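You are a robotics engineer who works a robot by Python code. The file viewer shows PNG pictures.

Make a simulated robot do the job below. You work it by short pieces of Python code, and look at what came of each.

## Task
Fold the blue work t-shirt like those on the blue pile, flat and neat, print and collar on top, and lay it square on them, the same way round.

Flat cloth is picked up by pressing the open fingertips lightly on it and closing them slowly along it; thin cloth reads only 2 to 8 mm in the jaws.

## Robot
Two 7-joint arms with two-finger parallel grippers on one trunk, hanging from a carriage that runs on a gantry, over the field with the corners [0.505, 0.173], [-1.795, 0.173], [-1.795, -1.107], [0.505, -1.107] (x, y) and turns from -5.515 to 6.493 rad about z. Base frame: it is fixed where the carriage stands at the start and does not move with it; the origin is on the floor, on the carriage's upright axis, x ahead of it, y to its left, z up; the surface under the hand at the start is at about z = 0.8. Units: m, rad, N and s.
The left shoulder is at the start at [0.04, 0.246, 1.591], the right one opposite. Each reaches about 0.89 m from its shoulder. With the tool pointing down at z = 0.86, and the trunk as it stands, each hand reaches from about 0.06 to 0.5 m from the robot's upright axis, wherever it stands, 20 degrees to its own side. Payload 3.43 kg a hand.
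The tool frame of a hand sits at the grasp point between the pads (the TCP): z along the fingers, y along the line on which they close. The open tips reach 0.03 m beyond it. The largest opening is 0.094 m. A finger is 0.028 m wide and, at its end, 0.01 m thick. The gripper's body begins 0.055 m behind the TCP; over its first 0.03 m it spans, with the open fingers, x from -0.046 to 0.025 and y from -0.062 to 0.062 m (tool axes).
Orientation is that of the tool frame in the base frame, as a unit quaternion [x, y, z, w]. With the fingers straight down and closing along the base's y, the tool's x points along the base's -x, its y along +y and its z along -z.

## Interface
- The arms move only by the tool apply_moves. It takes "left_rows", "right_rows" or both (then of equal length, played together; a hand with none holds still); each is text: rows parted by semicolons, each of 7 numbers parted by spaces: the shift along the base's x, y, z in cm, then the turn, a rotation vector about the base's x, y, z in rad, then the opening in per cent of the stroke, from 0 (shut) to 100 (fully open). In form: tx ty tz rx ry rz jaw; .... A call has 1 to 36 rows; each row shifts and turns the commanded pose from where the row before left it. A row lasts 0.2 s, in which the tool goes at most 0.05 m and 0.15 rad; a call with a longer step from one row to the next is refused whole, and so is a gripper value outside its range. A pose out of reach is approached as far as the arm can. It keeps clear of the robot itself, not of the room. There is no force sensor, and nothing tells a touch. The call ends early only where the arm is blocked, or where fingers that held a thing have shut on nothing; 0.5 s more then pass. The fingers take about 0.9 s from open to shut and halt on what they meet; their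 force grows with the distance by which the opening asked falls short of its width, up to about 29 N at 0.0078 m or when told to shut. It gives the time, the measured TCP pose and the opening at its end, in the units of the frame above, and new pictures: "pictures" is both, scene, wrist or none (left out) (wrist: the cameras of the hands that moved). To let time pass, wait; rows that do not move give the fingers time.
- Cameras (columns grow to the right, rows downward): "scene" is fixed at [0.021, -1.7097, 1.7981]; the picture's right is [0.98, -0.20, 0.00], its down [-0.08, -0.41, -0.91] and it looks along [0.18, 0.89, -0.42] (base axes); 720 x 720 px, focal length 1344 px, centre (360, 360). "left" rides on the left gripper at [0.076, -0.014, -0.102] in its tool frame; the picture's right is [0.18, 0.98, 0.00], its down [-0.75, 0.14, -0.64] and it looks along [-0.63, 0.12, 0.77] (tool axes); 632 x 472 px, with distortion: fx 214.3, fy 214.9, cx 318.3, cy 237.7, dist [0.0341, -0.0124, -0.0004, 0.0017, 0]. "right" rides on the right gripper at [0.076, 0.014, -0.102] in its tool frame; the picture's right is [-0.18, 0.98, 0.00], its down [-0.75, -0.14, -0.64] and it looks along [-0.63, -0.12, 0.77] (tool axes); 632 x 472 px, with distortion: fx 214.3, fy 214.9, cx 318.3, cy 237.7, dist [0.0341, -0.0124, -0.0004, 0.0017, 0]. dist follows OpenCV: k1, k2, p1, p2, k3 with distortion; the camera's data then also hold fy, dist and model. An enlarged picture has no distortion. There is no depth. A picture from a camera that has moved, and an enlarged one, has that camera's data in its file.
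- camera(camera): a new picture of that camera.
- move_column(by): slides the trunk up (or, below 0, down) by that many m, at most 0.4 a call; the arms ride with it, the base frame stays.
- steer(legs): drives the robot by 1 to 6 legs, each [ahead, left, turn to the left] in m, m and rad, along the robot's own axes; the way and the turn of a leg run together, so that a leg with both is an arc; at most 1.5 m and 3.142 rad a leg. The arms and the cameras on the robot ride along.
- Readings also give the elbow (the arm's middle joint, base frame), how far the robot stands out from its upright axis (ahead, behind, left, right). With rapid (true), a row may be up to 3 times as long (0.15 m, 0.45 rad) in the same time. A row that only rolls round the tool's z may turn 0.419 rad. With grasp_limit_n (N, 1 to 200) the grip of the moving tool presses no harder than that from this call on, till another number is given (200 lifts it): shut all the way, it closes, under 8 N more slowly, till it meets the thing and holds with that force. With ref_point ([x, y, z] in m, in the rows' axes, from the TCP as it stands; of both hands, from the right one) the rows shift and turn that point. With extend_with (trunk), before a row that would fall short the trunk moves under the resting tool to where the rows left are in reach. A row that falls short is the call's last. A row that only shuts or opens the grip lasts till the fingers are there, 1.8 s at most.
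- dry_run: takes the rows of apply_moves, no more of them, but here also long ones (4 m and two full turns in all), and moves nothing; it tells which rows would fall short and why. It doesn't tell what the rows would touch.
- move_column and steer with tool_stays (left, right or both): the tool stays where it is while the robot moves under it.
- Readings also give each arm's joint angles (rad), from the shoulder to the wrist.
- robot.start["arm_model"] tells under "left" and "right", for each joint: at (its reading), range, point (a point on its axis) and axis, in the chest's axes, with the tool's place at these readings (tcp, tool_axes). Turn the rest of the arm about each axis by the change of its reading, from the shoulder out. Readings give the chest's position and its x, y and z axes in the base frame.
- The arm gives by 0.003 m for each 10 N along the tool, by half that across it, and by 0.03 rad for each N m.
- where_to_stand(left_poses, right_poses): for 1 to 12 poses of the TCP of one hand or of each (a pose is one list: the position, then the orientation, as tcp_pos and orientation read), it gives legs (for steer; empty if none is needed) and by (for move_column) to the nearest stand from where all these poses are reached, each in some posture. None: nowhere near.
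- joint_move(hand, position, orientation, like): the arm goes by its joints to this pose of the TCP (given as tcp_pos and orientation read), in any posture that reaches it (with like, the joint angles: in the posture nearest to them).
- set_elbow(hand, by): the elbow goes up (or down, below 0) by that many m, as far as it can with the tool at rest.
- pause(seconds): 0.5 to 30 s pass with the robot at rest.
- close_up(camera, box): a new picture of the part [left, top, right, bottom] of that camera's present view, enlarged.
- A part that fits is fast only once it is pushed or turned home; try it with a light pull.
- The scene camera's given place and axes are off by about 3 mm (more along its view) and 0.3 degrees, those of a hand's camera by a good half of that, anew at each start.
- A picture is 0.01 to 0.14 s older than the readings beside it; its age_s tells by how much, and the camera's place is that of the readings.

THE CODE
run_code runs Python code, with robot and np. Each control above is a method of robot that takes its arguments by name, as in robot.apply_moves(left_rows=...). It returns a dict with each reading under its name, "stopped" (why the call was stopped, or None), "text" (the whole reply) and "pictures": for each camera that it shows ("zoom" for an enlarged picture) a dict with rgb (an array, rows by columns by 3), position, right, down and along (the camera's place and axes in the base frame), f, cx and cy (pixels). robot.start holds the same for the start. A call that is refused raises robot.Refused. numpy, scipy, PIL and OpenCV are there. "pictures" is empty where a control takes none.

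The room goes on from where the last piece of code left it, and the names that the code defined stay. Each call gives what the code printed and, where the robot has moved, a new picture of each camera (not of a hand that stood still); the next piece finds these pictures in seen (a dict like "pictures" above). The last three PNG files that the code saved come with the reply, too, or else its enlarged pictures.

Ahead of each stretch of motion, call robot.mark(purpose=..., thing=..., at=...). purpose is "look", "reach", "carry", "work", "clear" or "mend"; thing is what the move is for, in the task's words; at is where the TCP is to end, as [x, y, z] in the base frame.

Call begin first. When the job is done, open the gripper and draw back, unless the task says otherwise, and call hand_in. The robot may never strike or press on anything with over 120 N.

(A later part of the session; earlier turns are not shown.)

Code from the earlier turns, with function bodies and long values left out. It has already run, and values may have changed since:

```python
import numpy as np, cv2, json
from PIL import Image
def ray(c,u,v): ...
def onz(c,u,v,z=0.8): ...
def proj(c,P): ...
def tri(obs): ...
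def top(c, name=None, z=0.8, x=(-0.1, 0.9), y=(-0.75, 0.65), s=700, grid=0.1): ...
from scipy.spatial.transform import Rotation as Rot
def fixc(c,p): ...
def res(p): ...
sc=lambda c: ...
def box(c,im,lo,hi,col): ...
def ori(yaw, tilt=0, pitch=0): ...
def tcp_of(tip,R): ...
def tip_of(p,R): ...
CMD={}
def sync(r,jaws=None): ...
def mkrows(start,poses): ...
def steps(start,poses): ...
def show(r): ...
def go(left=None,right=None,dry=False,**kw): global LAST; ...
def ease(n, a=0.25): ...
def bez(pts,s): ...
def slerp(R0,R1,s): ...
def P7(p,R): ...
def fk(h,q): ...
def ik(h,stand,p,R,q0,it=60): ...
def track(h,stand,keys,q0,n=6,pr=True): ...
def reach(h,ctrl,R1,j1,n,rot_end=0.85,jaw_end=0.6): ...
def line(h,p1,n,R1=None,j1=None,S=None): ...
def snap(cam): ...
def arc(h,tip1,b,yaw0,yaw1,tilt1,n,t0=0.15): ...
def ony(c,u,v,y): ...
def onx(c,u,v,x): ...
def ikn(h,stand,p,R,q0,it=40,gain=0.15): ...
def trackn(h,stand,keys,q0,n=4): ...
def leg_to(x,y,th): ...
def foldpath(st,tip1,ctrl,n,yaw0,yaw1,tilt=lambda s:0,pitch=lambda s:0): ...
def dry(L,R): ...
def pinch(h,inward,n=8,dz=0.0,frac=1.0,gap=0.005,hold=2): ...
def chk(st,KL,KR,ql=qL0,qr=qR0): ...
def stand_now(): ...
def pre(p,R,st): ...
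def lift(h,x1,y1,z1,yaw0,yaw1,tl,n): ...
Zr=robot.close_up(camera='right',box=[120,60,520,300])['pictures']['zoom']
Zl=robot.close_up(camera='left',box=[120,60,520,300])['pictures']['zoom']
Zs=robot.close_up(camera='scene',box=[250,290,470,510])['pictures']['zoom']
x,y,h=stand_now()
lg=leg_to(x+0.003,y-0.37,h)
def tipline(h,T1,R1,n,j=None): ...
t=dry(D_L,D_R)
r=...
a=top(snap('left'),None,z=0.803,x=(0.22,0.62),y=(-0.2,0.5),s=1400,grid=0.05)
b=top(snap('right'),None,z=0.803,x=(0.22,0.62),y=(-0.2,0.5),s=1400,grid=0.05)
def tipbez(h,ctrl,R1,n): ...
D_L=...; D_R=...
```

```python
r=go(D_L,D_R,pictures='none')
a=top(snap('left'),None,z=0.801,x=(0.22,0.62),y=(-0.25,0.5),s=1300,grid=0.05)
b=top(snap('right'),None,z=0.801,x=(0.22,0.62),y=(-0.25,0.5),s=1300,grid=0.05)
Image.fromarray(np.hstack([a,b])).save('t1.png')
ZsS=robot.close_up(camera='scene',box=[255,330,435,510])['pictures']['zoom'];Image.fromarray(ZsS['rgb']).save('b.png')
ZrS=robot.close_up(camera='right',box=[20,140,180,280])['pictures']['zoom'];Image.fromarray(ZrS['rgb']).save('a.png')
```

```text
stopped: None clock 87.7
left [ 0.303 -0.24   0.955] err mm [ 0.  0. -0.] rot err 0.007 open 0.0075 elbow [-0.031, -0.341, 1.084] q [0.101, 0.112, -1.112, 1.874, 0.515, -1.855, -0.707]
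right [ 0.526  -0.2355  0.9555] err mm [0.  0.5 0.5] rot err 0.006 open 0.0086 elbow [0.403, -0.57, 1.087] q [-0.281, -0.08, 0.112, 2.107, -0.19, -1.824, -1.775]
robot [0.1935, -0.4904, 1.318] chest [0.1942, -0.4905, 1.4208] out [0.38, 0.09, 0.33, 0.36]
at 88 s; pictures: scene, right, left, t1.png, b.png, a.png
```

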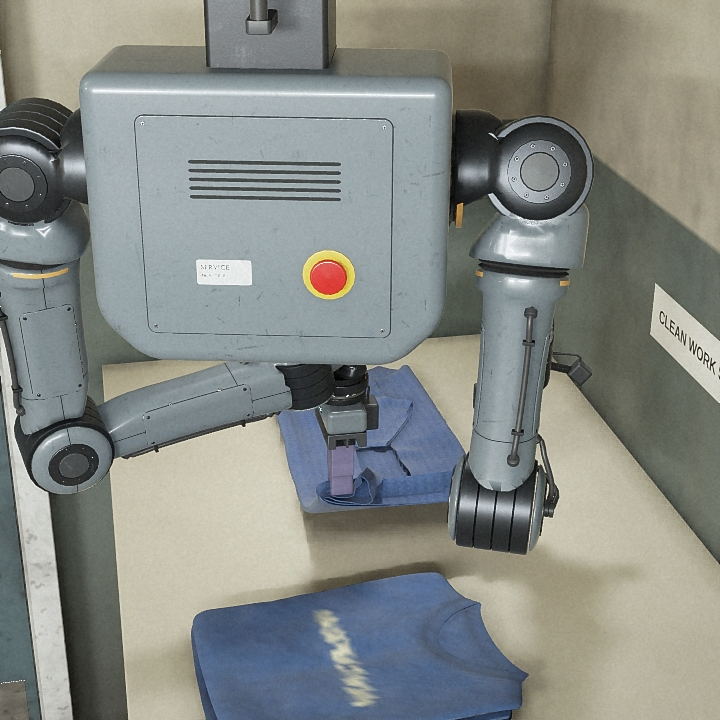

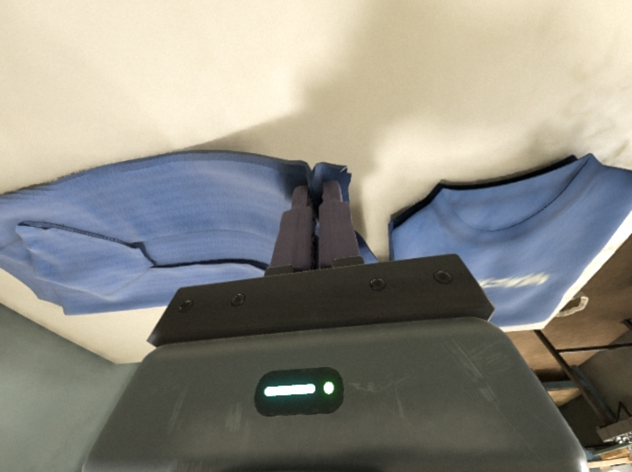

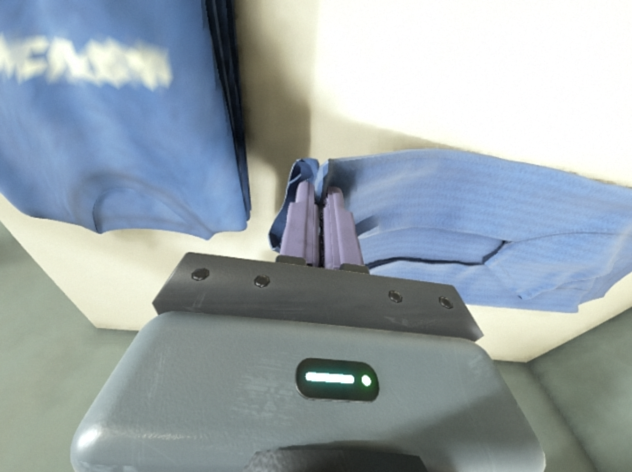

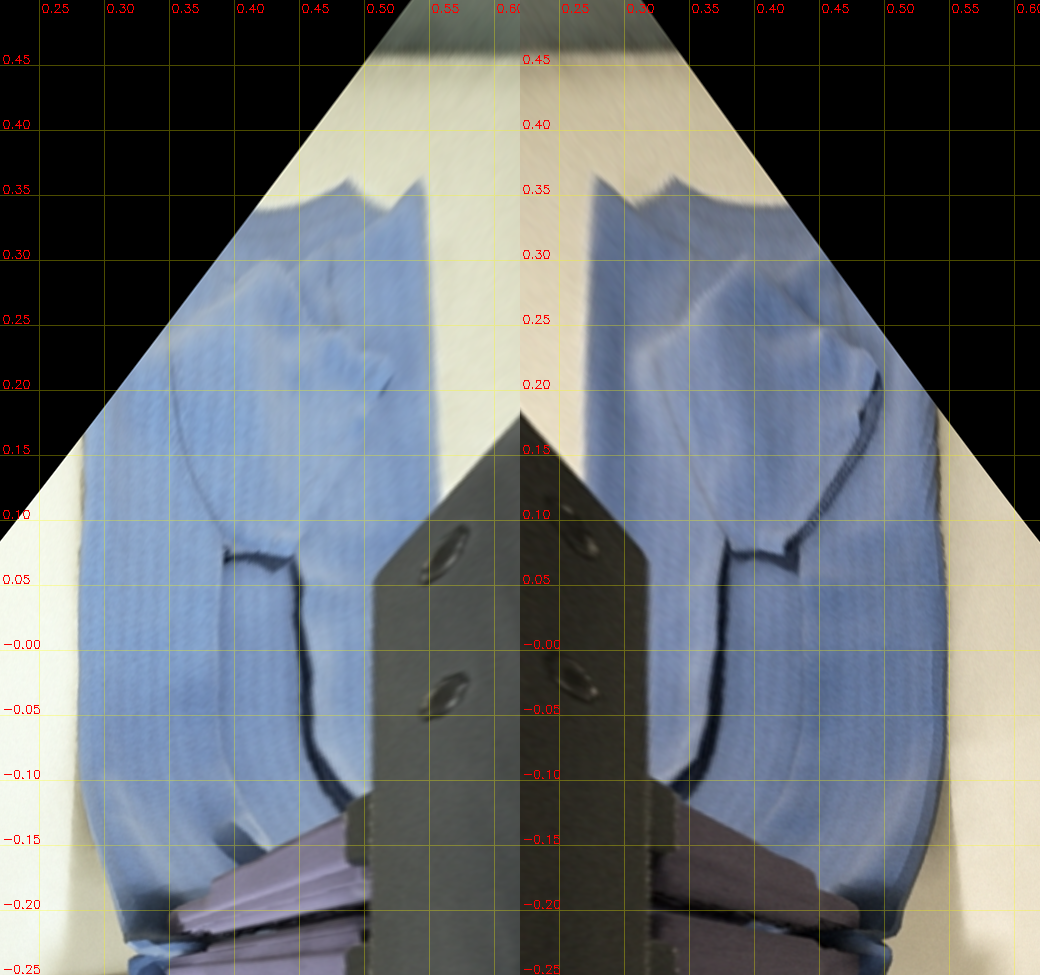

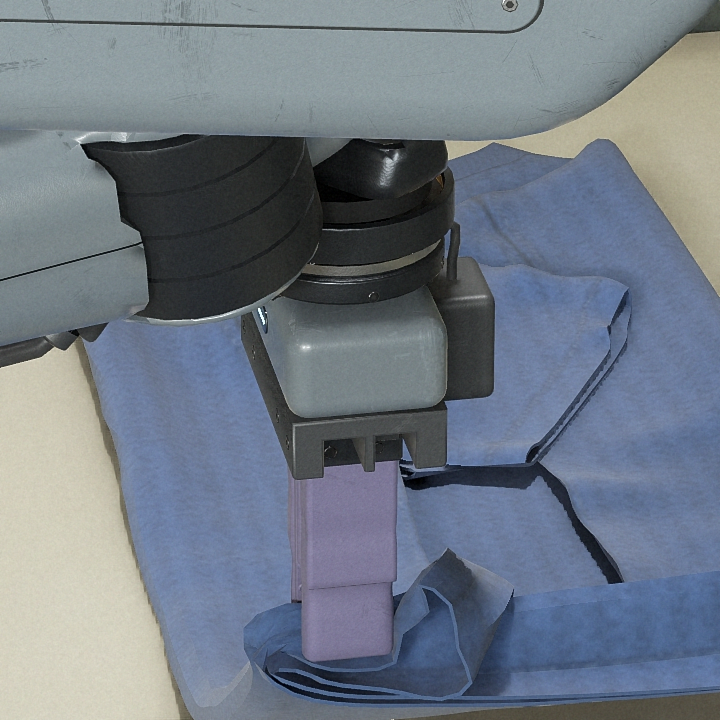

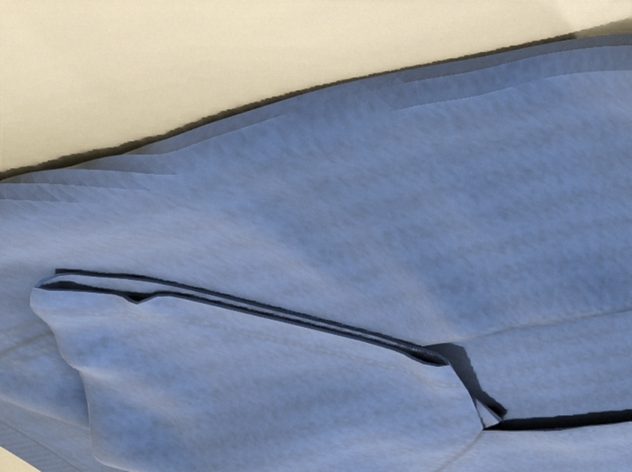

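```python
print('colF',onz(sc(ZsS),494,142,0.802))
robot.mark(purpose='work',thing='fold the hem of the blue t-shirt up to its shoulders',at=[0.302,0.28,0.865])
x,y,h=stand_now(); lg=leg_to(x-0.001,y+0.385,h)
r=robot.steer(legs=[lg]); LAST=r; sync(r); show(r)
a=top(snap('left'),None,z=0.803,x=(0.22,0.62),y=(-0.1,0.45),s=1500,grid=0.05)
b=top(snap('right'),None,z=0.803,x=(0.22,0.62),y=(-0.1,0.45),s=1500,grid=0.05)
Image.fromarray(np.hstack([a,b])).save('t1.png')
Zs=robot.close_up(camera='scene',box=[260,320,480,540])['pictures']['zoom'];Image.fromarray(Zs['rgb']).save('b.png')
```

```text
colF [0.4893652  0.37623301 0.802     ]
stopped: None clock 90.7
left [0.3023 0.1461 0.9552] err mm [0. 0. 0.] rot err 0.0 open 0.0075 elbow [-0.0321, 0.045, 1.084] q [0.101, 0.112, -1.112, 1.876, 0.515, -1.857, -0.707]
right [0.5252 0.1498 0.9552] err mm [0. 0. 0.] rot err 0.0 open 0.0086 elbow [0.403, -0.185, 1.088] q [-0.283, -0.08, 0.11, 2.107, -0.188, -1.824, -1.773]
robot [0.1942, -0.1061, 1.311] chest [0.1938, -0.1049, 1.4208] out [0.38, 0.09, 0.33, 0.36]
at 92 s; pictures: scene, right, left, t1.png, b.png
```

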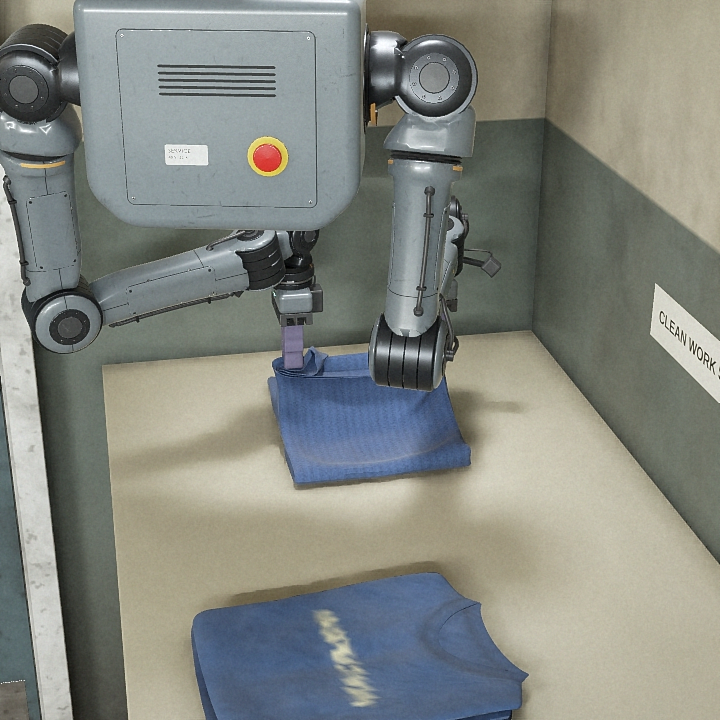

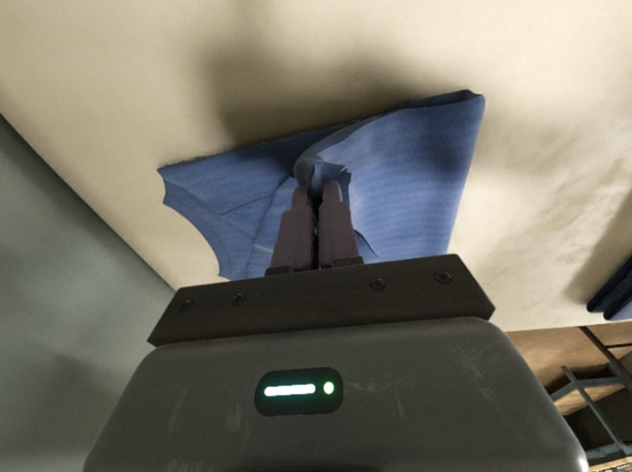

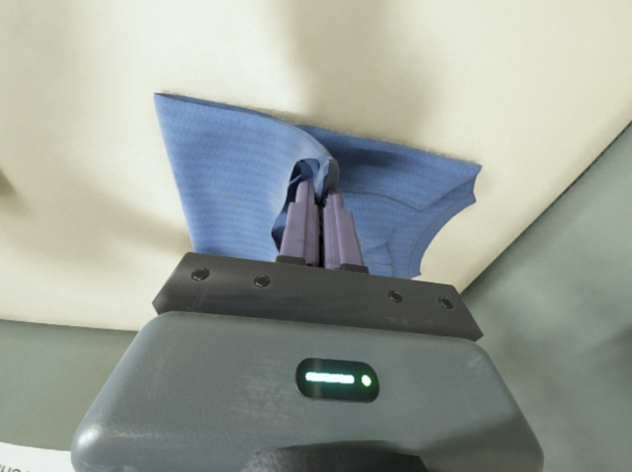

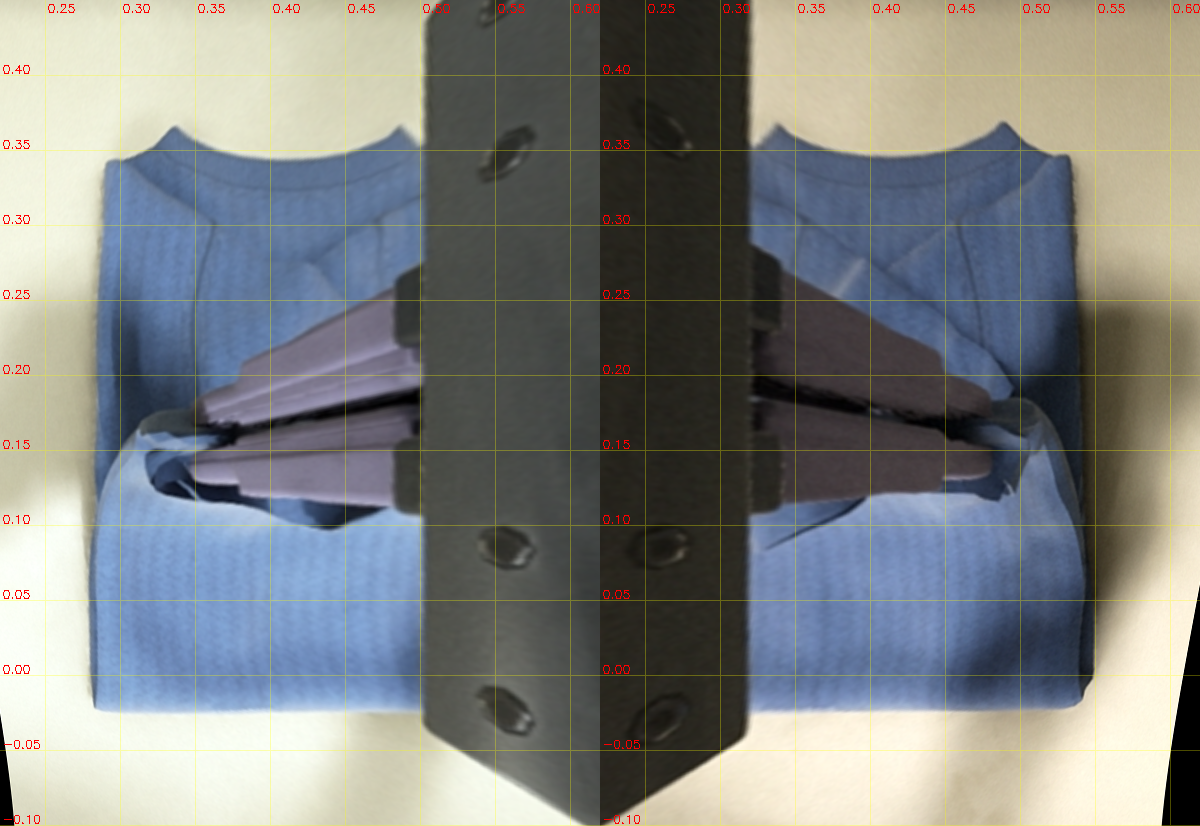

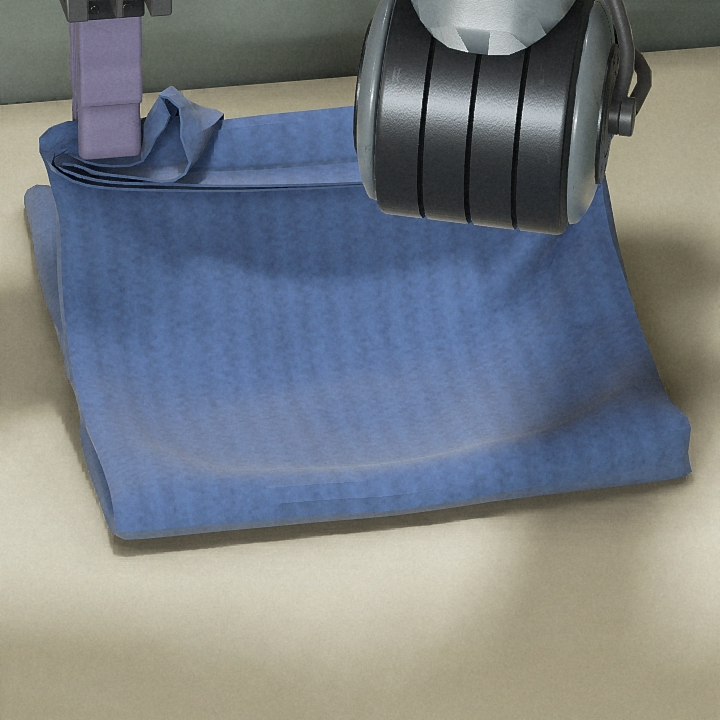

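```python
E_L=tipbez('left',[[0.304,0.235,0.885],[0.305,0.286,0.838]],ori(0,20),10); E_R=tipbez('right',[[0.522,0.238,0.885],[0.519,0.289,0.838]],ori(180,-20),10)
t=dry(E_L,E_R);print(t,steps(CMD['left'],E_L))
if 'every row' in t:
    r=go(E_L,E_R,pictures='none')
    Zr=robot.close_up(camera='right',box=[210,100,450,280])['pictures']['zoom']
    Zl=robot.close_up(camera='left',box=[190,100,430,280])['pictures']['zoom']
    Zs=robot.close_up(camera='scene',box=[260,310,480,530])['pictures']['zoom']
```

```text
left hand would fall short: row 7, 8, 9, 10 (row 7: the arm would meet the robot's body; short by 0.021 m and 0.052 rad; another posture of the arm reaches the last pose; with extend_with the robot looks for a place from which the rows are in reach) (np.float64(0.0241), 0.045)
at 95 s; pictures: scene
```

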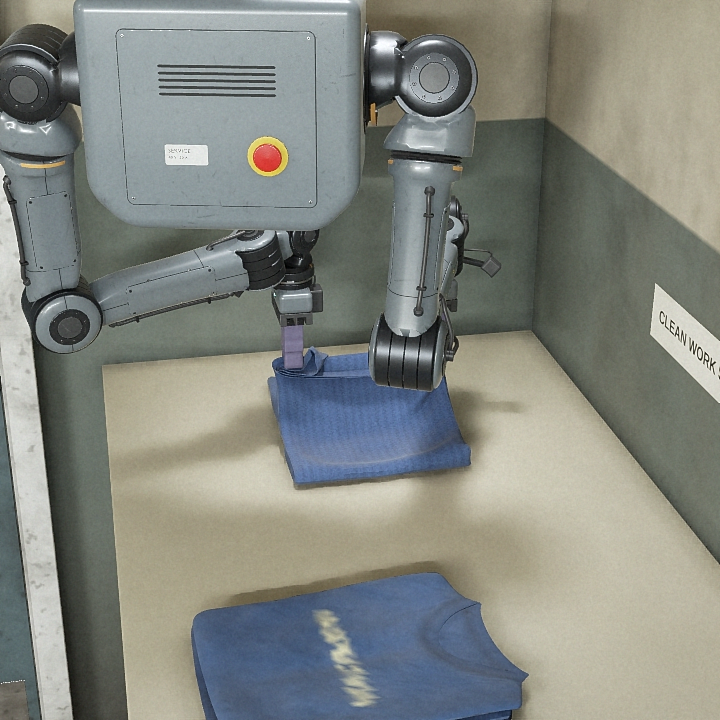

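```python
x,y,h=stand_now()
print('now'); trackn('left',(x,y,h,1.42),[(p,R) for p,R,j in E_L[3::2]],LAST['left_joint angles'])
KLg=[(tcp_of([0.305,0.286,0.838],ori(0,20)),ori(0,20)),(tcp_of([0.305,0.315,0.815],ori(0,20)),ori(0,20))]
KRg=[(tcp_of([0.519,0.289,0.838],ori(180,-20)),ori(180,-20)),(tcp_of([0.519,0.32,0.815],ori(180,-20)),ori(180,-20))]
for st in[(0.30,-0.10,1.57,1.42),(0.34,-0.10,1.57,1.42),(0.34,-0.10,1.75,1.42),(0.30,-0.05,1.40,1.47)]:
    chk(st,[(CMD['left'][0],CMD['left'][1])]+KLg,[(CMD['right'][0],CMD['right'][1])]+KRg,LAST['left_joint angles'],LAST['right_joint angles'])
for tl in(10,12,14):
    L=tipbez('left',[[0.304,0.235,0.885],[0.305,0.286,0.838]],ori(0,tl),10)+[(tcp_of([0.305,0.315,0.812],ori(0,tl)),ori(0,tl),0)]
    print(tl,dry(L,None)[:120])
```

```text
now
  l [0.3  0.21 0.92] e 0.000 q [-0.03 -0.14 -0.56  1.67 -0.18 -1.82 -0.58] elb [ 0.03 -0.    1.09]
  l [0.3  0.25 0.9 ] e 0.000 q [ 0.06 -0.22 -0.44  1.48 -0.11 -1.8  -0.74] elb [0.06 0.02 1.09]
  l [0.3  0.28 0.88] e 0.000 q [ 0.18 -0.27 -0.31  1.26 -0.07 -1.77 -0.85] elb [0.08 0.06 1.11]
  l [0.3  0.3  0.87] e 0.000 q [ 0.25 -0.29 -0.25  1.13 -0.07 -1.75 -0.89] elb [0.09 0.07 1.11]
stand (0.3, -0.1, 1.57, 1.42)
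  l [0.3  0.15 0.96] e 0.000 q [-0.21  0.05 -0.71  2.02 -0.37 -1.84 -0.51] elb [ 0.06 -0.11  1.08]
  l [0.3  0.3  0.87] e 0.000 q [ 0.22 -0.26 -0.34  1.17 -0.1  -1.79 -1.05] elb [0.15 0.04 1.11]
  l [0.3  0.33 0.84] e 0.000 q [ 0.34 -0.28 -0.3   0.95 -0.11 -1.68 -1.06] elb [0.16 0.08 1.13]
  r [0.53 0.15 0.96] e 0.000 q [-0.54  0.07 -0.1   2.29  0.04 -1.75 -1.49] elb [ 0.57 -0.21  1.11]
  r [0.52 0.3  0.87] e 0.000 q [ 0.1  -0.02 -0.06  1.44  0.04 -1.89 -1.54] elb [0.54 0.   1.09]
  r [0.52 0.33 0.84] e 0.000 q [ 0.21 -0.02 -0.05  1.24  0.01 -1.8  -1.53] elb [0.54 0.04 1.1 ]
stand (0.34, -0.1, 1.57, 1.42)
  l [0.3  0.15 0.96] e 0.000 q [-0.28  0.1  -0.62  2.1  -0.35 -1.83 -0.62] elb [ 0.08 -0.13  1.09]
  l [0.3  0.3  0.87] e 0.000 q [ 0.18 -0.21 -0.3   1.26 -0.07 -1.83 -1.13] elb [0.17 0.03 1.1 ]
  l [0.3  0.33 0.84] e 0.000 q [ 0.29 -0.22 -0.26  1.05 -0.09 -1.73 -1.14] elb [0.18 0.06 1.11]
  r [0.53 0.15 0.96] e 0.000 q [-0.51  0.11 -0.22  2.27 -0.07 -1.76 -1.27] elb [ 0.62 -0.2   1.11]
  r [0.52 0.3  0.87] e 0.000 q [ 0.11 -0.05 -0.12  1.43  0.01 -1.89 -1.45] elb [0.56 0.01 1.09]
  r [0.52 0.33 0.84] e 0.000 q [ 0.22 -0.06 -0.1   1.23 -0.01 -1.8  -1.45] elb [0.56 0.04 1.1 ]
stand (0.34, -0.1, 1.75, 1.42)
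  l [0.3  0.15 0.96] e 0.000 q [-0.2   0.05 -0.72  2.   -0.37 -1.84 -0.69] elb [ 0.1  -0.15  1.08]
  l [0.3  0.3  0.87] e 0.000 q [ 0.29 -0.29 -0.42  1.06 -0.14 -1.77 -1.1 ] elb [0.18 0.03 1.12]
  l [0.3  0.33 0.84] e 0.000 q [ 0.43 -0.33 -0.38  0.78 -0.14 -1.64 -1.11] elb [0.18 0.07 1.14]
  r [0.53 0.15 0.96] e 0.000 q [-0.67  0.08 -0.1   2.36  0.03 -1.69 -1.3 ] elb [ 0.63 -0.2   1.14]
  r [0.52 0.3  0.87] e 0.000 q [-0.02 -0.02  0.03  1.58  0.11 -1.9  -1.52] elb [0.57 0.01 1.08]
  r [0.52 0.33 0.84] e 0.000 q [ 0.08 -0.02  0.05  1.4   0.08 -1.83 -1.52] elb [0.56 0.04 1.09]
stand (0.3, -0.05, 1.4, 1.47)
  l [0.3  0.15 0.96] e 0.000 q [-0.3   0.23 -0.75  2.03 -0.45 -1.67 -0.19] elb [-0.   -0.03  1.14]
  l [0.3  0.3  0.87] e 0.000 q [ 0.01 -0.18 -0.26  1.33 -0.08 -1.7  -1.02] elb [0.14 0.05 1.14]
  l [0.3  0.33 0.84] e 0.000 q [ 0.12 -0.18 -0.22  1.14 -0.08 -1.62 -1.05] elb [0.14 0.09 1.14]
  r [0.53 0.15 0.96] e 0.000 q [-0.56  0.14 -0.22  2.17 -0.08 -1.6  -1.41] elb [ 0.56 -0.21  1.17]
  r [0.52 0.3  0.87] e 0.000 q [ 0.1  -0.05 -0.2   1.29 -0.06 -1.75 -1.47] elb [0.54 0.01 1.14]
  r [0.52 0.33 0.84] e 0.000 q [ 0.23 -0.07 -0.2   1.07 -0.07 -1.65 -1.46] elb [0.54 0.06 1.15]
10 left hand would fall short: row 8, 9, 10, 11 (row 8: the arm would meet the robot's body; short by 0.007 m and 0.0 rad; 
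12 left hand would fall short: row 8, 9, 10, 11 (row 8: the arm would meet the robot's body; short by 0.016 m and 0.017 rad
14 left hand would fall short: row 7, 8, 9, 10, 11 (row 7: the arm would meet the robot's body; short by 0.004 m and 0.0 ra
at 98 s; pictures: scene
```

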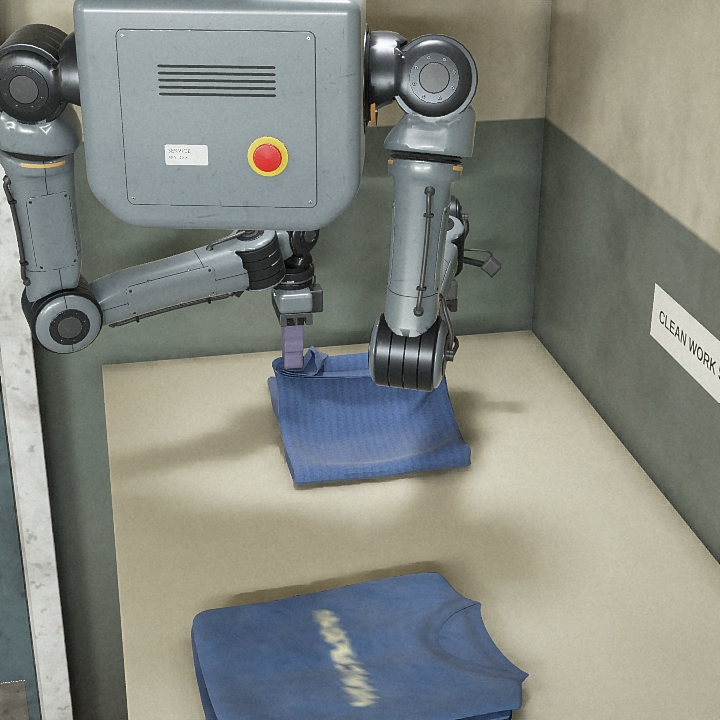

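```python
def ik5(h,stand,p,R,q5,q0):
    x,y,th,z=stand; B=Rot.from_euler('z',th).as_matrix()
    pl=B.T@(np.asarray(p)-[x,y,z]); Rl=B.T@R.as_matrix(); q=np.array(q0,float); q[4]=q5; idx=[0,1,2,3,5,6]
    for k in range(60):
        P,Q,pts,axs=fk(h,q); e=np.r_[pl-P,0.3*Rot.from_matrix(Rl@Q.T).as_rotvec()]
        if np.linalg.norm(e)<1e-4: break
        J=np.vstack([np.cross(axs,P-pts).T,0.3*axs.T])[:,idx]; dq=np.linalg.solve(J.T@J+1e-6*np.eye(6),J.T@e)
        q[idx]+=dq*min(1,0.2/abs(dq).max())
    return q,np.linalg.norm(e),pts[3]@B.T+[x,y,z]
x,y,h=stand_now()
for st in[(x,y,h,1.42),(0.32,-0.06,1.45,1.46),(0.36,-0.06,1.45,1.46),(0.32,0.0,1.45,1.52),(0.34,-0.08,1.57,1.44)]:
    print(st)
    for hd,K in(('left',KLg[1]),('right',KRg[1])):
        for q5 in((0.5,0.2,-0.2,-0.6,-1.0) if hd=='left' else(0.3,-0.2,-0.6)):
            q,e,el=ik5(hd,st,*K,q5,[0.2,-0.1,-0.3,1.1,0,-1.7,-1.0]); print('  ',hd[0],q.round(2),'%.3f'%e,el.round(2))
```

```text
(0.1938, -0.1049, np.float64(1.31490292017192), 1.42)
   l [ 0.4  -0.33 -0.27  0.86  0.5  -1.62 -1.41] 0.000 [0.12 0.11 1.14]
   l [ 0.37 -0.31 -0.24  0.91  0.2  -1.64 -1.15] 0.000 [0.11 0.11 1.13]
   l [ 0.37 -0.29 -0.18  0.91 -0.2  -1.64 -0.81] 0.000 [0.1  0.11 1.13]
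   l [ 0.43 -0.26 -0.12  0.83 -0.6  -1.61 -0.46] 0.000 [0.1  0.13 1.14]
   l [ 0.57 -0.22 -0.17  0.62 -1.   -1.47 -0.06] 0.000 [0.09 0.17 1.16]
   r [ 0.49 -0.04 -0.2   0.83  0.3  -1.68 -1.94] 0.000 [0.47 0.06 1.14]
   r [ 0.49 -0.02 -0.11  0.85 -0.2  -1.68 -1.53] 0.000 [0.48 0.05 1.14]
   r [ 0.54 -0.   -0.05  0.76 -0.6  -1.65 -1.18] 0.000 [0.49 0.07 1.15]
(0.32, -0.06, 1.45, 1.46)
   l [ 0.17 -0.2  -0.33  1.1   0.5  -1.65 -1.57] 0.000 [0.17 0.08 1.14]
   l [ 0.15 -0.19 -0.29  1.14  0.2  -1.65 -1.32] 0.000 [0.16 0.08 1.14]
   l [ 0.15 -0.18 -0.21  1.14 -0.2  -1.65 -0.99] 0.000 [0.16 0.08 1.14]
   l [ 0.19 -0.17 -0.13  1.08 -0.6  -1.64 -0.66] 0.000 [0.15 0.1  1.14]
   l [ 0.28 -0.15 -0.11  0.95 -1.   -1.59 -0.28] 0.000 [0.15 0.12 1.15]
   r [ 0.22 -0.08 -0.26  1.1   0.3  -1.68 -1.73] 0.000 [0.55 0.06 1.14]
   r [ 0.21 -0.07 -0.15  1.11 -0.2  -1.68 -1.32] 0.000 [0.55 0.05 1.14]
   r [ 0.25 -0.07 -0.07  1.05 -0.6  -1.67 -0.99] 0.000 [0.56 0.07 1.14]
(0.36, -0.06, 1.45, 1.46)
   l [ 0.13 -0.14 -0.3   1.18  0.5  -1.68 -1.62] 0.000 [0.19 0.07 1.13]
   l [ 0.11 -0.14 -0.24  1.22  0.2  -1.68 -1.38] 0.000 [0.18 0.07 1.13]
   l [ 0.11 -0.14 -0.15  1.22 -0.2  -1.68 -1.06] 0.000 [0.18 0.07 1.13]
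   l [ 0.14 -0.15 -0.06  1.16 -0.6  -1.68 -0.74] 0.000 [0.18 0.08 1.13]
   l [ 0.21 -0.13 -0.01  1.05 -1.   -1.65 -0.38] 0.000 [0.18 0.11 1.14]
   r [ 0.23 -0.12 -0.31  1.07  0.3  -1.67 -1.66] 0.000 [0.57 0.06 1.14]
   r [ 0.22 -0.11 -0.21  1.08 -0.2  -1.67 -1.25] 0.000 [0.58 0.06 1.14]
   r [ 0.26 -0.11 -0.13  1.02 -0.6  -1.66 -0.91] 0.000 [0.58 0.07 1.14]
(0.32, 0.0, 1.45, 1.52)
   l [ 0.06 -0.24 -0.3   1.02  0.5  -1.46 -1.59] 0.000 [0.18 0.11 1.2 ]
   l [ 0.05 -0.19 -0.3   1.07  0.2  -1.48 -1.31] 0.000 [0.16 0.11 1.19]
   l [ 0.06 -0.15 -0.28  1.07 -0.2  -1.48 -0.95] 0.000 [0.14 0.11 1.19]
   l [ 0.12 -0.11 -0.28  1.   -0.6  -1.44 -0.57] 0.000 [0.13 0.13 1.19]
   l [ 0.26 -0.04 -0.41  0.85 -1.   -1.28 -0.11] 0.000 [0.12 0.18 1.2 ]
   r [ 0.1  -0.08 -0.23  1.07  0.3  -1.53 -1.74] 0.000 [0.54 0.08 1.19]
   r [ 0.1  -0.04 -0.19  1.08 -0.2  -1.53 -1.3 ] 0.000 [0.56 0.08 1.19]
   r [ 0.15  0.   -0.17  1.01 -0.6  -1.5  -0.93] 0.000 [0.57 0.09 1.19]
(0.34, -0.08, 1.57, 1.44)
   l [ 0.27 -0.23 -0.39  1.01  0.5  -1.68 -1.62] 0.000 [0.18 0.08 1.13]
   l [ 0.25 -0.22 -0.34  1.05  0.2  -1.68 -1.37] 0.000 [0.18 0.07 1.13]
   l [ 0.25 -0.21 -0.26  1.05 -0.2  -1.68 -1.04] 0.000 [0.17 0.07 1.13]
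   l [ 0.29 -0.21 -0.18  0.98 -0.6  -1.67 -0.7 ] 0.000 [0.17 0.09 1.13]
   l [ 0.39 -0.19 -0.15  0.83 -1.   -1.61 -0.33] 0.000 [0.16 0.12 1.15]
   r [ 0.18 -0.05 -0.19  1.22  0.3  -1.75 -1.68] 0.000 [0.56 0.05 1.11]
   r [ 0.17 -0.07 -0.05  1.23 -0.2  -1.75 -1.3 ] 0.000 [0.56 0.05 1.11]
   r [ 0.2  -0.09  0.06  1.18 -0.6  -1.76 -0.98] 0.000 [0.56 0.06 1.12]
at 98 s; pictures: none, as the robot has not moved
```

```python
x,y,h=stand_now()
for tl,rows in((20,(6,7)),(10,(7,8)),(14,(6,7))):
    L=tipbez('left',[[0.304,0.235,0.885],[0.305,0.286,0.838]],ori(0,tl),10)
    for i in rows:
        q,e,el=ik5('left',(x,y,h,1.42),L[i-1][0],L[i-1][1],0.5,[0.2,-0.1,-0.3,1.1,0,-1.7,-1.0]); print(tl,i,q.round(2))
print(ori(0,0,5).as_matrix()[:,2].round(2),ori(180,0,5).as_matrix()[:,2].round(2))
for st in[(0.33,-0.07,1.36,1.42),(0.35,-0.08,1.42,1.42),(0.31,-0.06,1.31,1.42),(0.35,-0.06,1.31,1.42)]:
  for pt in(0,4):
    o=[]
    for hd,T,R,q5 in(('left',[0.305,0.315,0.815],ori(0,19,pt),0.4),('right',[0.519,0.32,0.815],ori(180,-19,pt),-0.2)):
        q,e,el=ik5(hd,st,tcp_of(T,R),R,q5,[0.2,-0.1,-0.3,1.1,0,-1.7,-1.0]); o.append((q[[0,1,2,5]].round(2).tolist(),el.round(2).tolist()))
    print(st,pt,o)
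```

```text
20 6 [ 0.12 -0.16 -0.63  1.45  0.5  -1.81 -1.17]
20 7 [ 0.16 -0.21 -0.55  1.34  0.5  -1.8  -1.23]
10 7 [ 0.13 -0.14 -0.65  1.44  0.5  -1.72 -1.15]
10 8 [ 0.16 -0.18 -0.59  1.35  0.5  -1.69 -1.2 ]
14 6 [ 0.11 -0.12 -0.68  1.5   0.5  -1.77 -1.12]
14 7 [ 0.14 -0.17 -0.61  1.4   0.5  -1.75 -1.18]
[-0.09  0.   -1.  ] [ 0.09 -0.   -1.  ]
(0.33, -0.07, 1.36, 1.42) 0 [([0.09, -0.11, -0.29, -1.79], [0.16, 0.07, 1.09]), ([0.26, -0.12, -0.23, -1.76], [0.56, 0.04, 1.1])]
(0.33, -0.07, 1.36, 1.42) 4 [([0.12, -0.08, -0.37, -1.81], [0.15, 0.08, 1.09]), ([0.28, -0.1, -0.31, -1.77], [0.56, 0.04, 1.1])]
(0.35, -0.08, 1.42, 1.42) 0 [([0.13, -0.11, -0.3, -1.78], [0.17, 0.06, 1.09]), ([0.26, -0.13, -0.21, -1.76], [0.57, 0.04, 1.1])]
(0.35, -0.08, 1.42, 1.42) 4 [([0.16, -0.09, -0.38, -1.8], [0.17, 0.07, 1.09]), ([0.27, -0.1, -0.29, -1.77], [0.57, 0.05, 1.1])]
(0.31, -0.06, 1.31, 1.42) 0 [([0.05, -0.11, -0.29, -1.78], [0.14, 0.08, 1.09]), ([0.26, -0.12, -0.25, -1.76], [0.54, 0.04, 1.1])]
(0.31, -0.06, 1.31, 1.42) 4 [([0.08, -0.08, -0.37, -1.81], [0.13, 0.09, 1.09]), ([0.28, -0.09, -0.33, -1.77], [0.55, 0.04, 1.1])]
(0.35, -0.06, 1.31, 1.42) 0 [([0.0, -0.07, -0.23, -1.81], [0.16, 0.06, 1.08]), ([0.27, -0.16, -0.31, -1.76], [0.57, 0.04, 1.11])]
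(0.35, -0.06, 1.31, 1.42) 4 [([0.03, -0.03, -0.32, -1.83], [0.15, 0.08, 1.08]), ([0.28, -0.14, -0.39, -1.76], [0.57, 0.05, 1.11])]
at 98 s; pictures: none, as the robot has not moved
```

```python
E_L=tipbez('left',[[0.304,0.235,0.885],[0.305,0.286,0.838]],ori(0,0),10); E_R=tipbez('right',[[0.522,0.238,0.885],[0.519,0.289,0.838]],ori(180,0),10)
t=dry(E_L,E_R);print(t,steps(CMD['left'],E_L))
if 'every row' in t:
    r=go(E_L,E_R,pictures='none')
    Zr=robot.close_up(camera='right',box=[210,100,450,280])['pictures']['zoom']
    Zl=robot.close_up(camera='left',box=[190,100,430,280])['pictures']['zoom']
    Zs=robot.close_up(camera='scene',box=[260,310,480,530])['pictures']['zoom']
```

```text
every row is in reach (np.float64(0.0229), 0.001)
stopped: None clock 100.4
left [0.3052 0.2861 0.8684] err mm [0.2 0.1 0.4] rot err 0.006 open 0.0075 elbow [0.038, 0.05, 1.093] q [0.138, -0.11, -0.663, 1.386, 0.372, -1.564, -1.021]
right [0.5187 0.2887 0.8682] err mm [-0.3 -0.3  0.2] rot err 0.005 open 0.0086 elbow [0.456, -0.067, 1.086] q [0.096, -0.003, -0.045, 1.484, -0.168, -1.578, -1.616]
robot [0.1942, -0.1058, 1.311] chest [0.1938, -0.1048, 1.4208] out [0.52, 0.09, 0.31, 0.32]
at 101 s; pictures: scene, right, left, 190_zoom.png, 191_zoom.png, 192_zoom.png
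```

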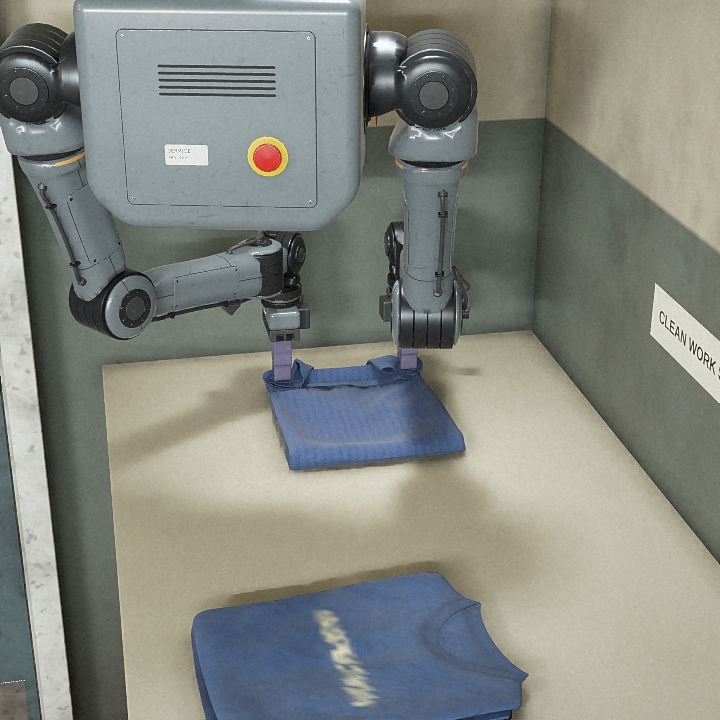

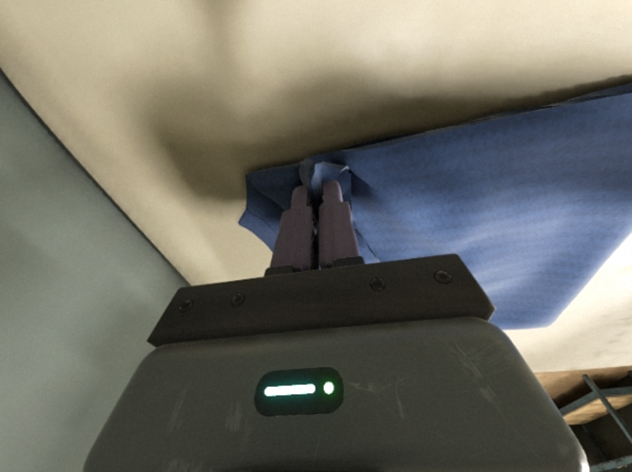

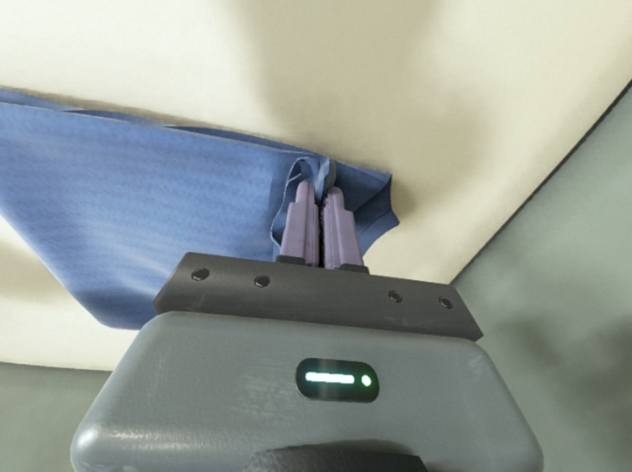

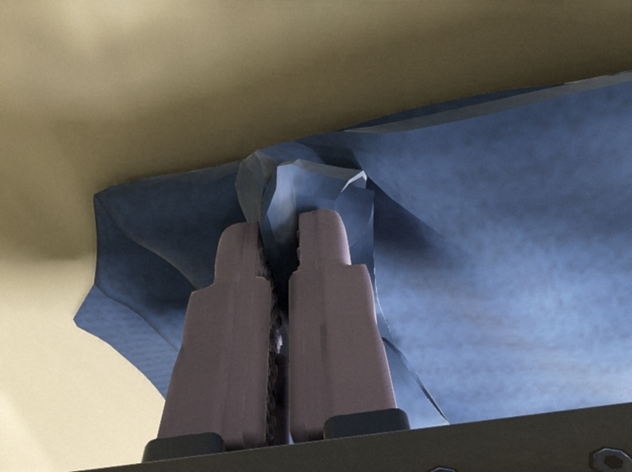

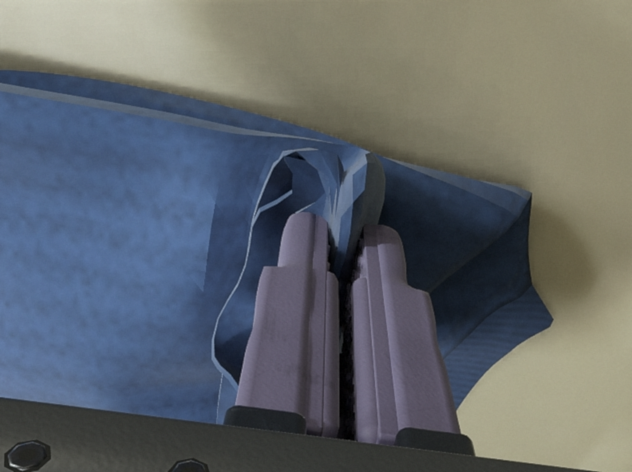

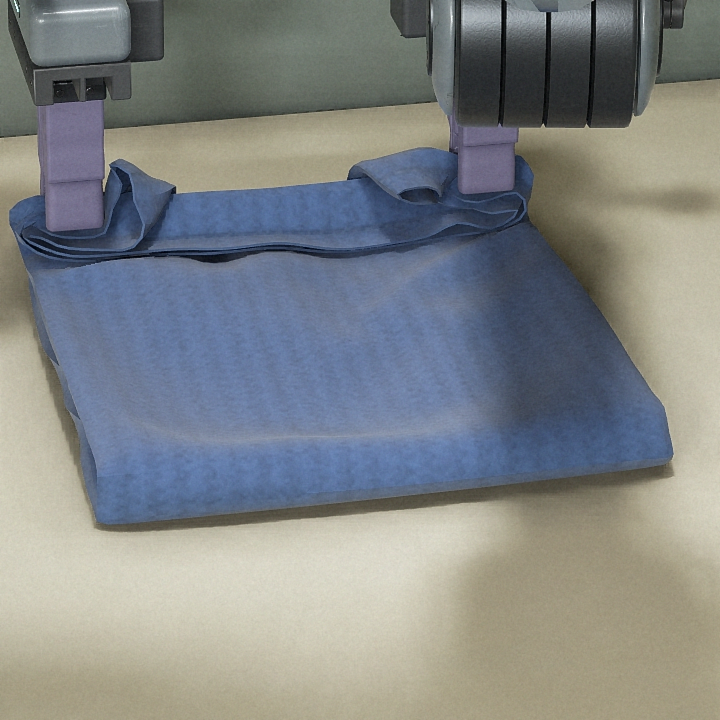

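```python
print('fold N',onz(sc(Zs),100,524,0.806),'fold F',onz(sc(Zs),672,461,0.806))
print('L: corner',onz(Zl,532,193,0.812),onz(Zl,532,193,0.803),'base',onz(Zl,528,286,0.803),'collar',onz(Zl,553,321,0.802))
print('R: corner',onz(Zr,94,194,0.812),onz(Zr,94,194,0.803),'base',onz(Zr,97,284,0.803),'collar',onz(Zr,74,321,0.802))
a=top(snap('left'),None,z=0.805,x=(0.24,0.44),y=(0.2,0.42),s=3000,grid=0.05)
b=top(snap('right'),None,z=0.805,x=(0.39,0.59),y=(0.2,0.42),s=3000,grid=0.05)
Image.fromarray(np.hstack([a,b])).save('t1.png')
```

```text
fold N [0.27834174 0.03299624 0.806     ] fold F [0.55068342 0.03732036 0.806     ]
L: corner [0.28710956 0.34068588 0.812     ] [0.29038231 0.34454303 0.803     ] base [0.3226491  0.35650583 0.803     ] collar [0.3358476  0.37192081 0.802     ]
R: corner [0.53599037 0.34245264 0.812     ] [0.53271916 0.34631115 0.803     ] base [0.5018947  0.35810581 0.803     ] collar [0.48795783 0.37302647 0.802     ]
at 101 s; pictures: t1.png
```

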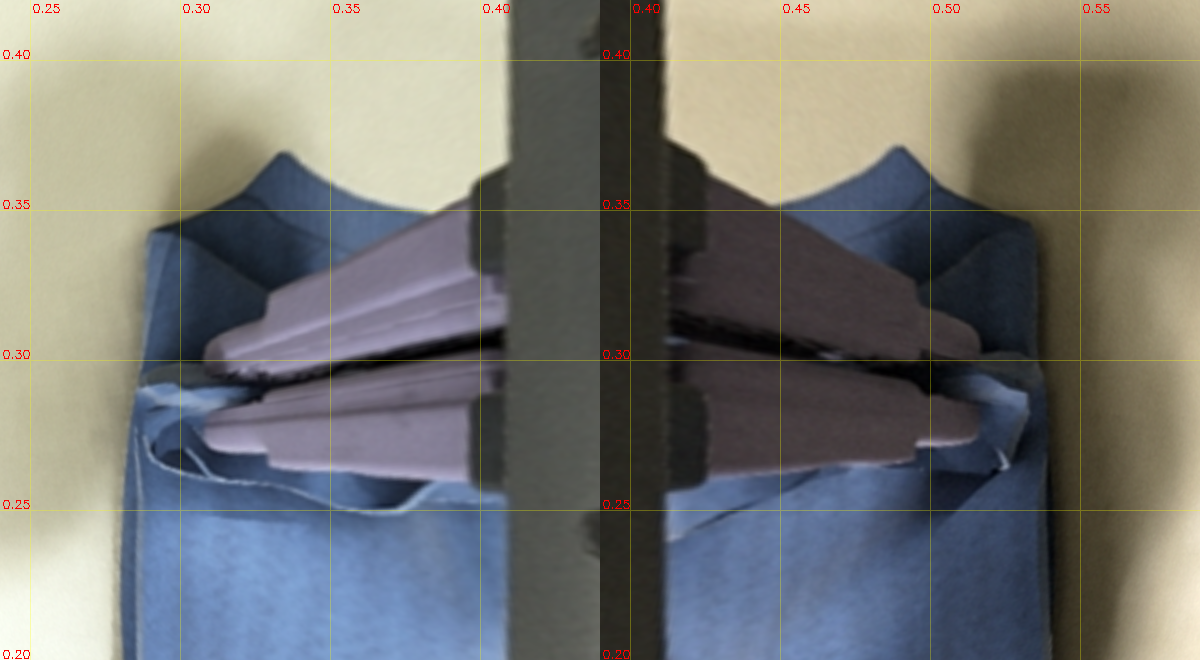

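```python
robot.mark(purpose='reach',thing='hem and shoulder corners of the folded blue t-shirt together',at=[0.305,0.32,0.845])
lg=leg_to(0.315,-0.06,1.33); print(lg)
r=robot.steer(legs=[lg],tool_stays='both'); show(r); LAST=r; sync(r)
def by_finger(h,x,y,z,w,tl,which,pt=0):
    # pose with the inner tip edge of finger 'I' (fold side) or 'O' (collar side) at (x,y,z)
    R=ori(0,tl,pt) if h=='left' else ori(180,-tl,pt)
    u=R.apply([0,1,0]); u=u*np.sign(u[1])
    T=np.array([x,y,z])+u*w/2*(1 if which=='I' else -1)
    return tcp_of(T,R),R,w/0.094*100
def regrasp_open(h,x,yi):
    out=[]
    for w in(0.018,0.034,0.050,0.064,0.074,0.074):
        out.append(by_finger(h,x,yi,0.838,w,0,'I'))
    return out
G1L=regrasp_open('left',0.305,0.280);G1R=regrasp_open('right',0.519,0.282)
G2L=[by_finger('left',0.305,0.354,0.803,0.078,19,'O'),by_finger('left',0.305,0.297,0.806,0.018,19,'O')]
G2R=[by_finger('right',0.519,0.356,0.803,0.078,19,'O'),by_finger('right',0.519,0.299,0.806,0.018,19,'O')]
print(dry(G1L+G2L,G1R+G2R))
```

```text
[0.07321721030619233, -0.10647082813115678, 0.015097079828080062]
stopped: stopped in leg 1: the robot was blocked (the scanner: something stands in the base's way); the commanded pose is now the measured one clock 104.6
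left [0.304  0.2859 0.8684] err mm [-1.  -0.1  0.4] rot err 0.003 open 0.0075 elbow [0.045, 0.04, 1.083] q [0.021, -0.003, -0.644, 1.571, 0.367, -1.593, -1.044]
right [0.5179 0.2887 0.868 ] err mm [-1.1 -0.3  0. ] rot err 0.003 open 0.0086 elbow [0.498, -0.072, 1.082] q [0.012, -0.002, -0.164, 1.578, -0.134, -1.588, -1.52]
robot [0.2462, -0.084, 1.321] chest [0.2461, -0.0856, 1.4208] out [0.48, 0.09, 0.32, 0.3]
every row is in reach
at 105 s; pictures: scene
```

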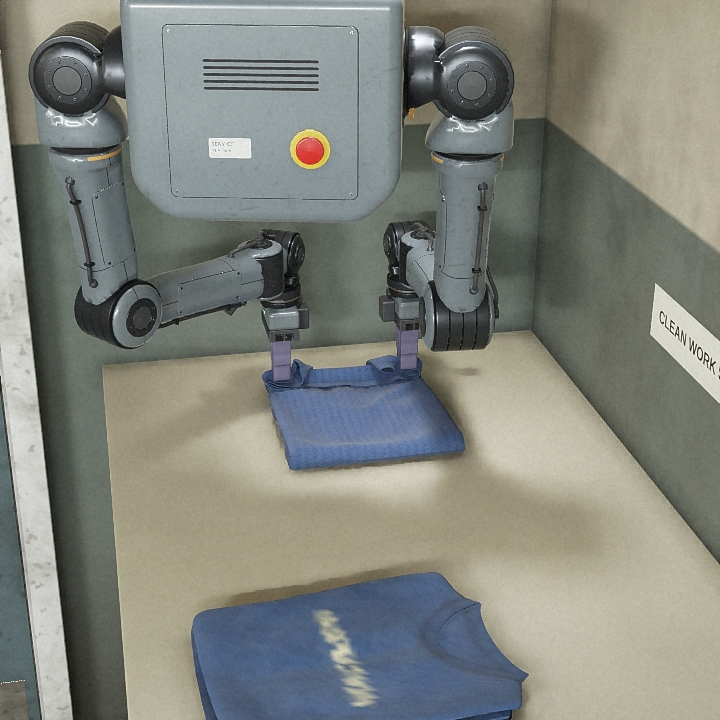

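```python
print(LAST['text'])
LP=[P7([0.11,-0.585,1.20],ori(95,-15)),P7([0.26,-0.57,1.05],ori(95)),P7([0.41,-0.557,0.88],ori(95))]
RP=[P7([0.09,-0.375,1.20],ori(275,15)),P7([0.24,-0.36,1.05],ori(275)),P7([0.39,-0.347,0.88],ori(275))]
print(robot.where_to_stand(left_poses=LP,right_poses=RP)['text'])
print(robot.where_to_stand(left_poses=LP[:1],right_poses=RP[:1])['text'])
print(robot.where_to_stand(left_poses=LP[2:],right_poses=RP[2:])['text'])
print(robot.where_to_stand(left_poses=[P7([0.74,0.40,0.84],ori(0))],right_poses=[P7([0.74,0.1,0.84],ori(0))])['text'])
```

```text
clock: 104.6
left_tcp_pos: [0.304, 0.2859, 0.8684]
left_orientation: [-0.001, 1.0, 0.0, -0.001]
left_opening: 0.0075
left_joint angles: [0.021, -0.003, -0.644, 1.571, 0.367, -1.593, -1.044]
left_elbow: [0.045, 0.04, 1.083]
right_tcp_pos: [0.5179, 0.2887, 0.868]
right_orientation: [1.0, 0.0, 0.001, -0.001]
right_opening: 0.0086
right_joint angles: [0.012, -0.002, -0.164, 1.578, -0.134, -1.588, -1.52]
right_elbow: [0.498, -0.072, 1.082]
trunk travel left (down, up): [-0.574, 0.207]
robot x, y, heading: [0.2462, -0.084, 1.321]
stands out: [0.48, 0.09, 0.32, 0.3]
chest position: [0.2461, -0.0856, 1.4208]
chest axes: [[0.2461, 0.9693, -0.0001], [-0.9693, 0.2461, 0.0], [0.0, 0.0001, 1.0]]
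stopped in leg 1: the robot was blocked (the scanner: something stands in the base's way); the commanded pose is now the measured one
legs: None
by: None
legs: [[-0.15, 0.0, 0.0]]
by: 0.2
legs: [[-0.3, -0.15, 0.0]]
by: 0.0
legs: [[0.15, 0.075, 0.0], [0.0, 0.0, -1.047]]
by: -0.4
at 107 s; pictures: scene
```

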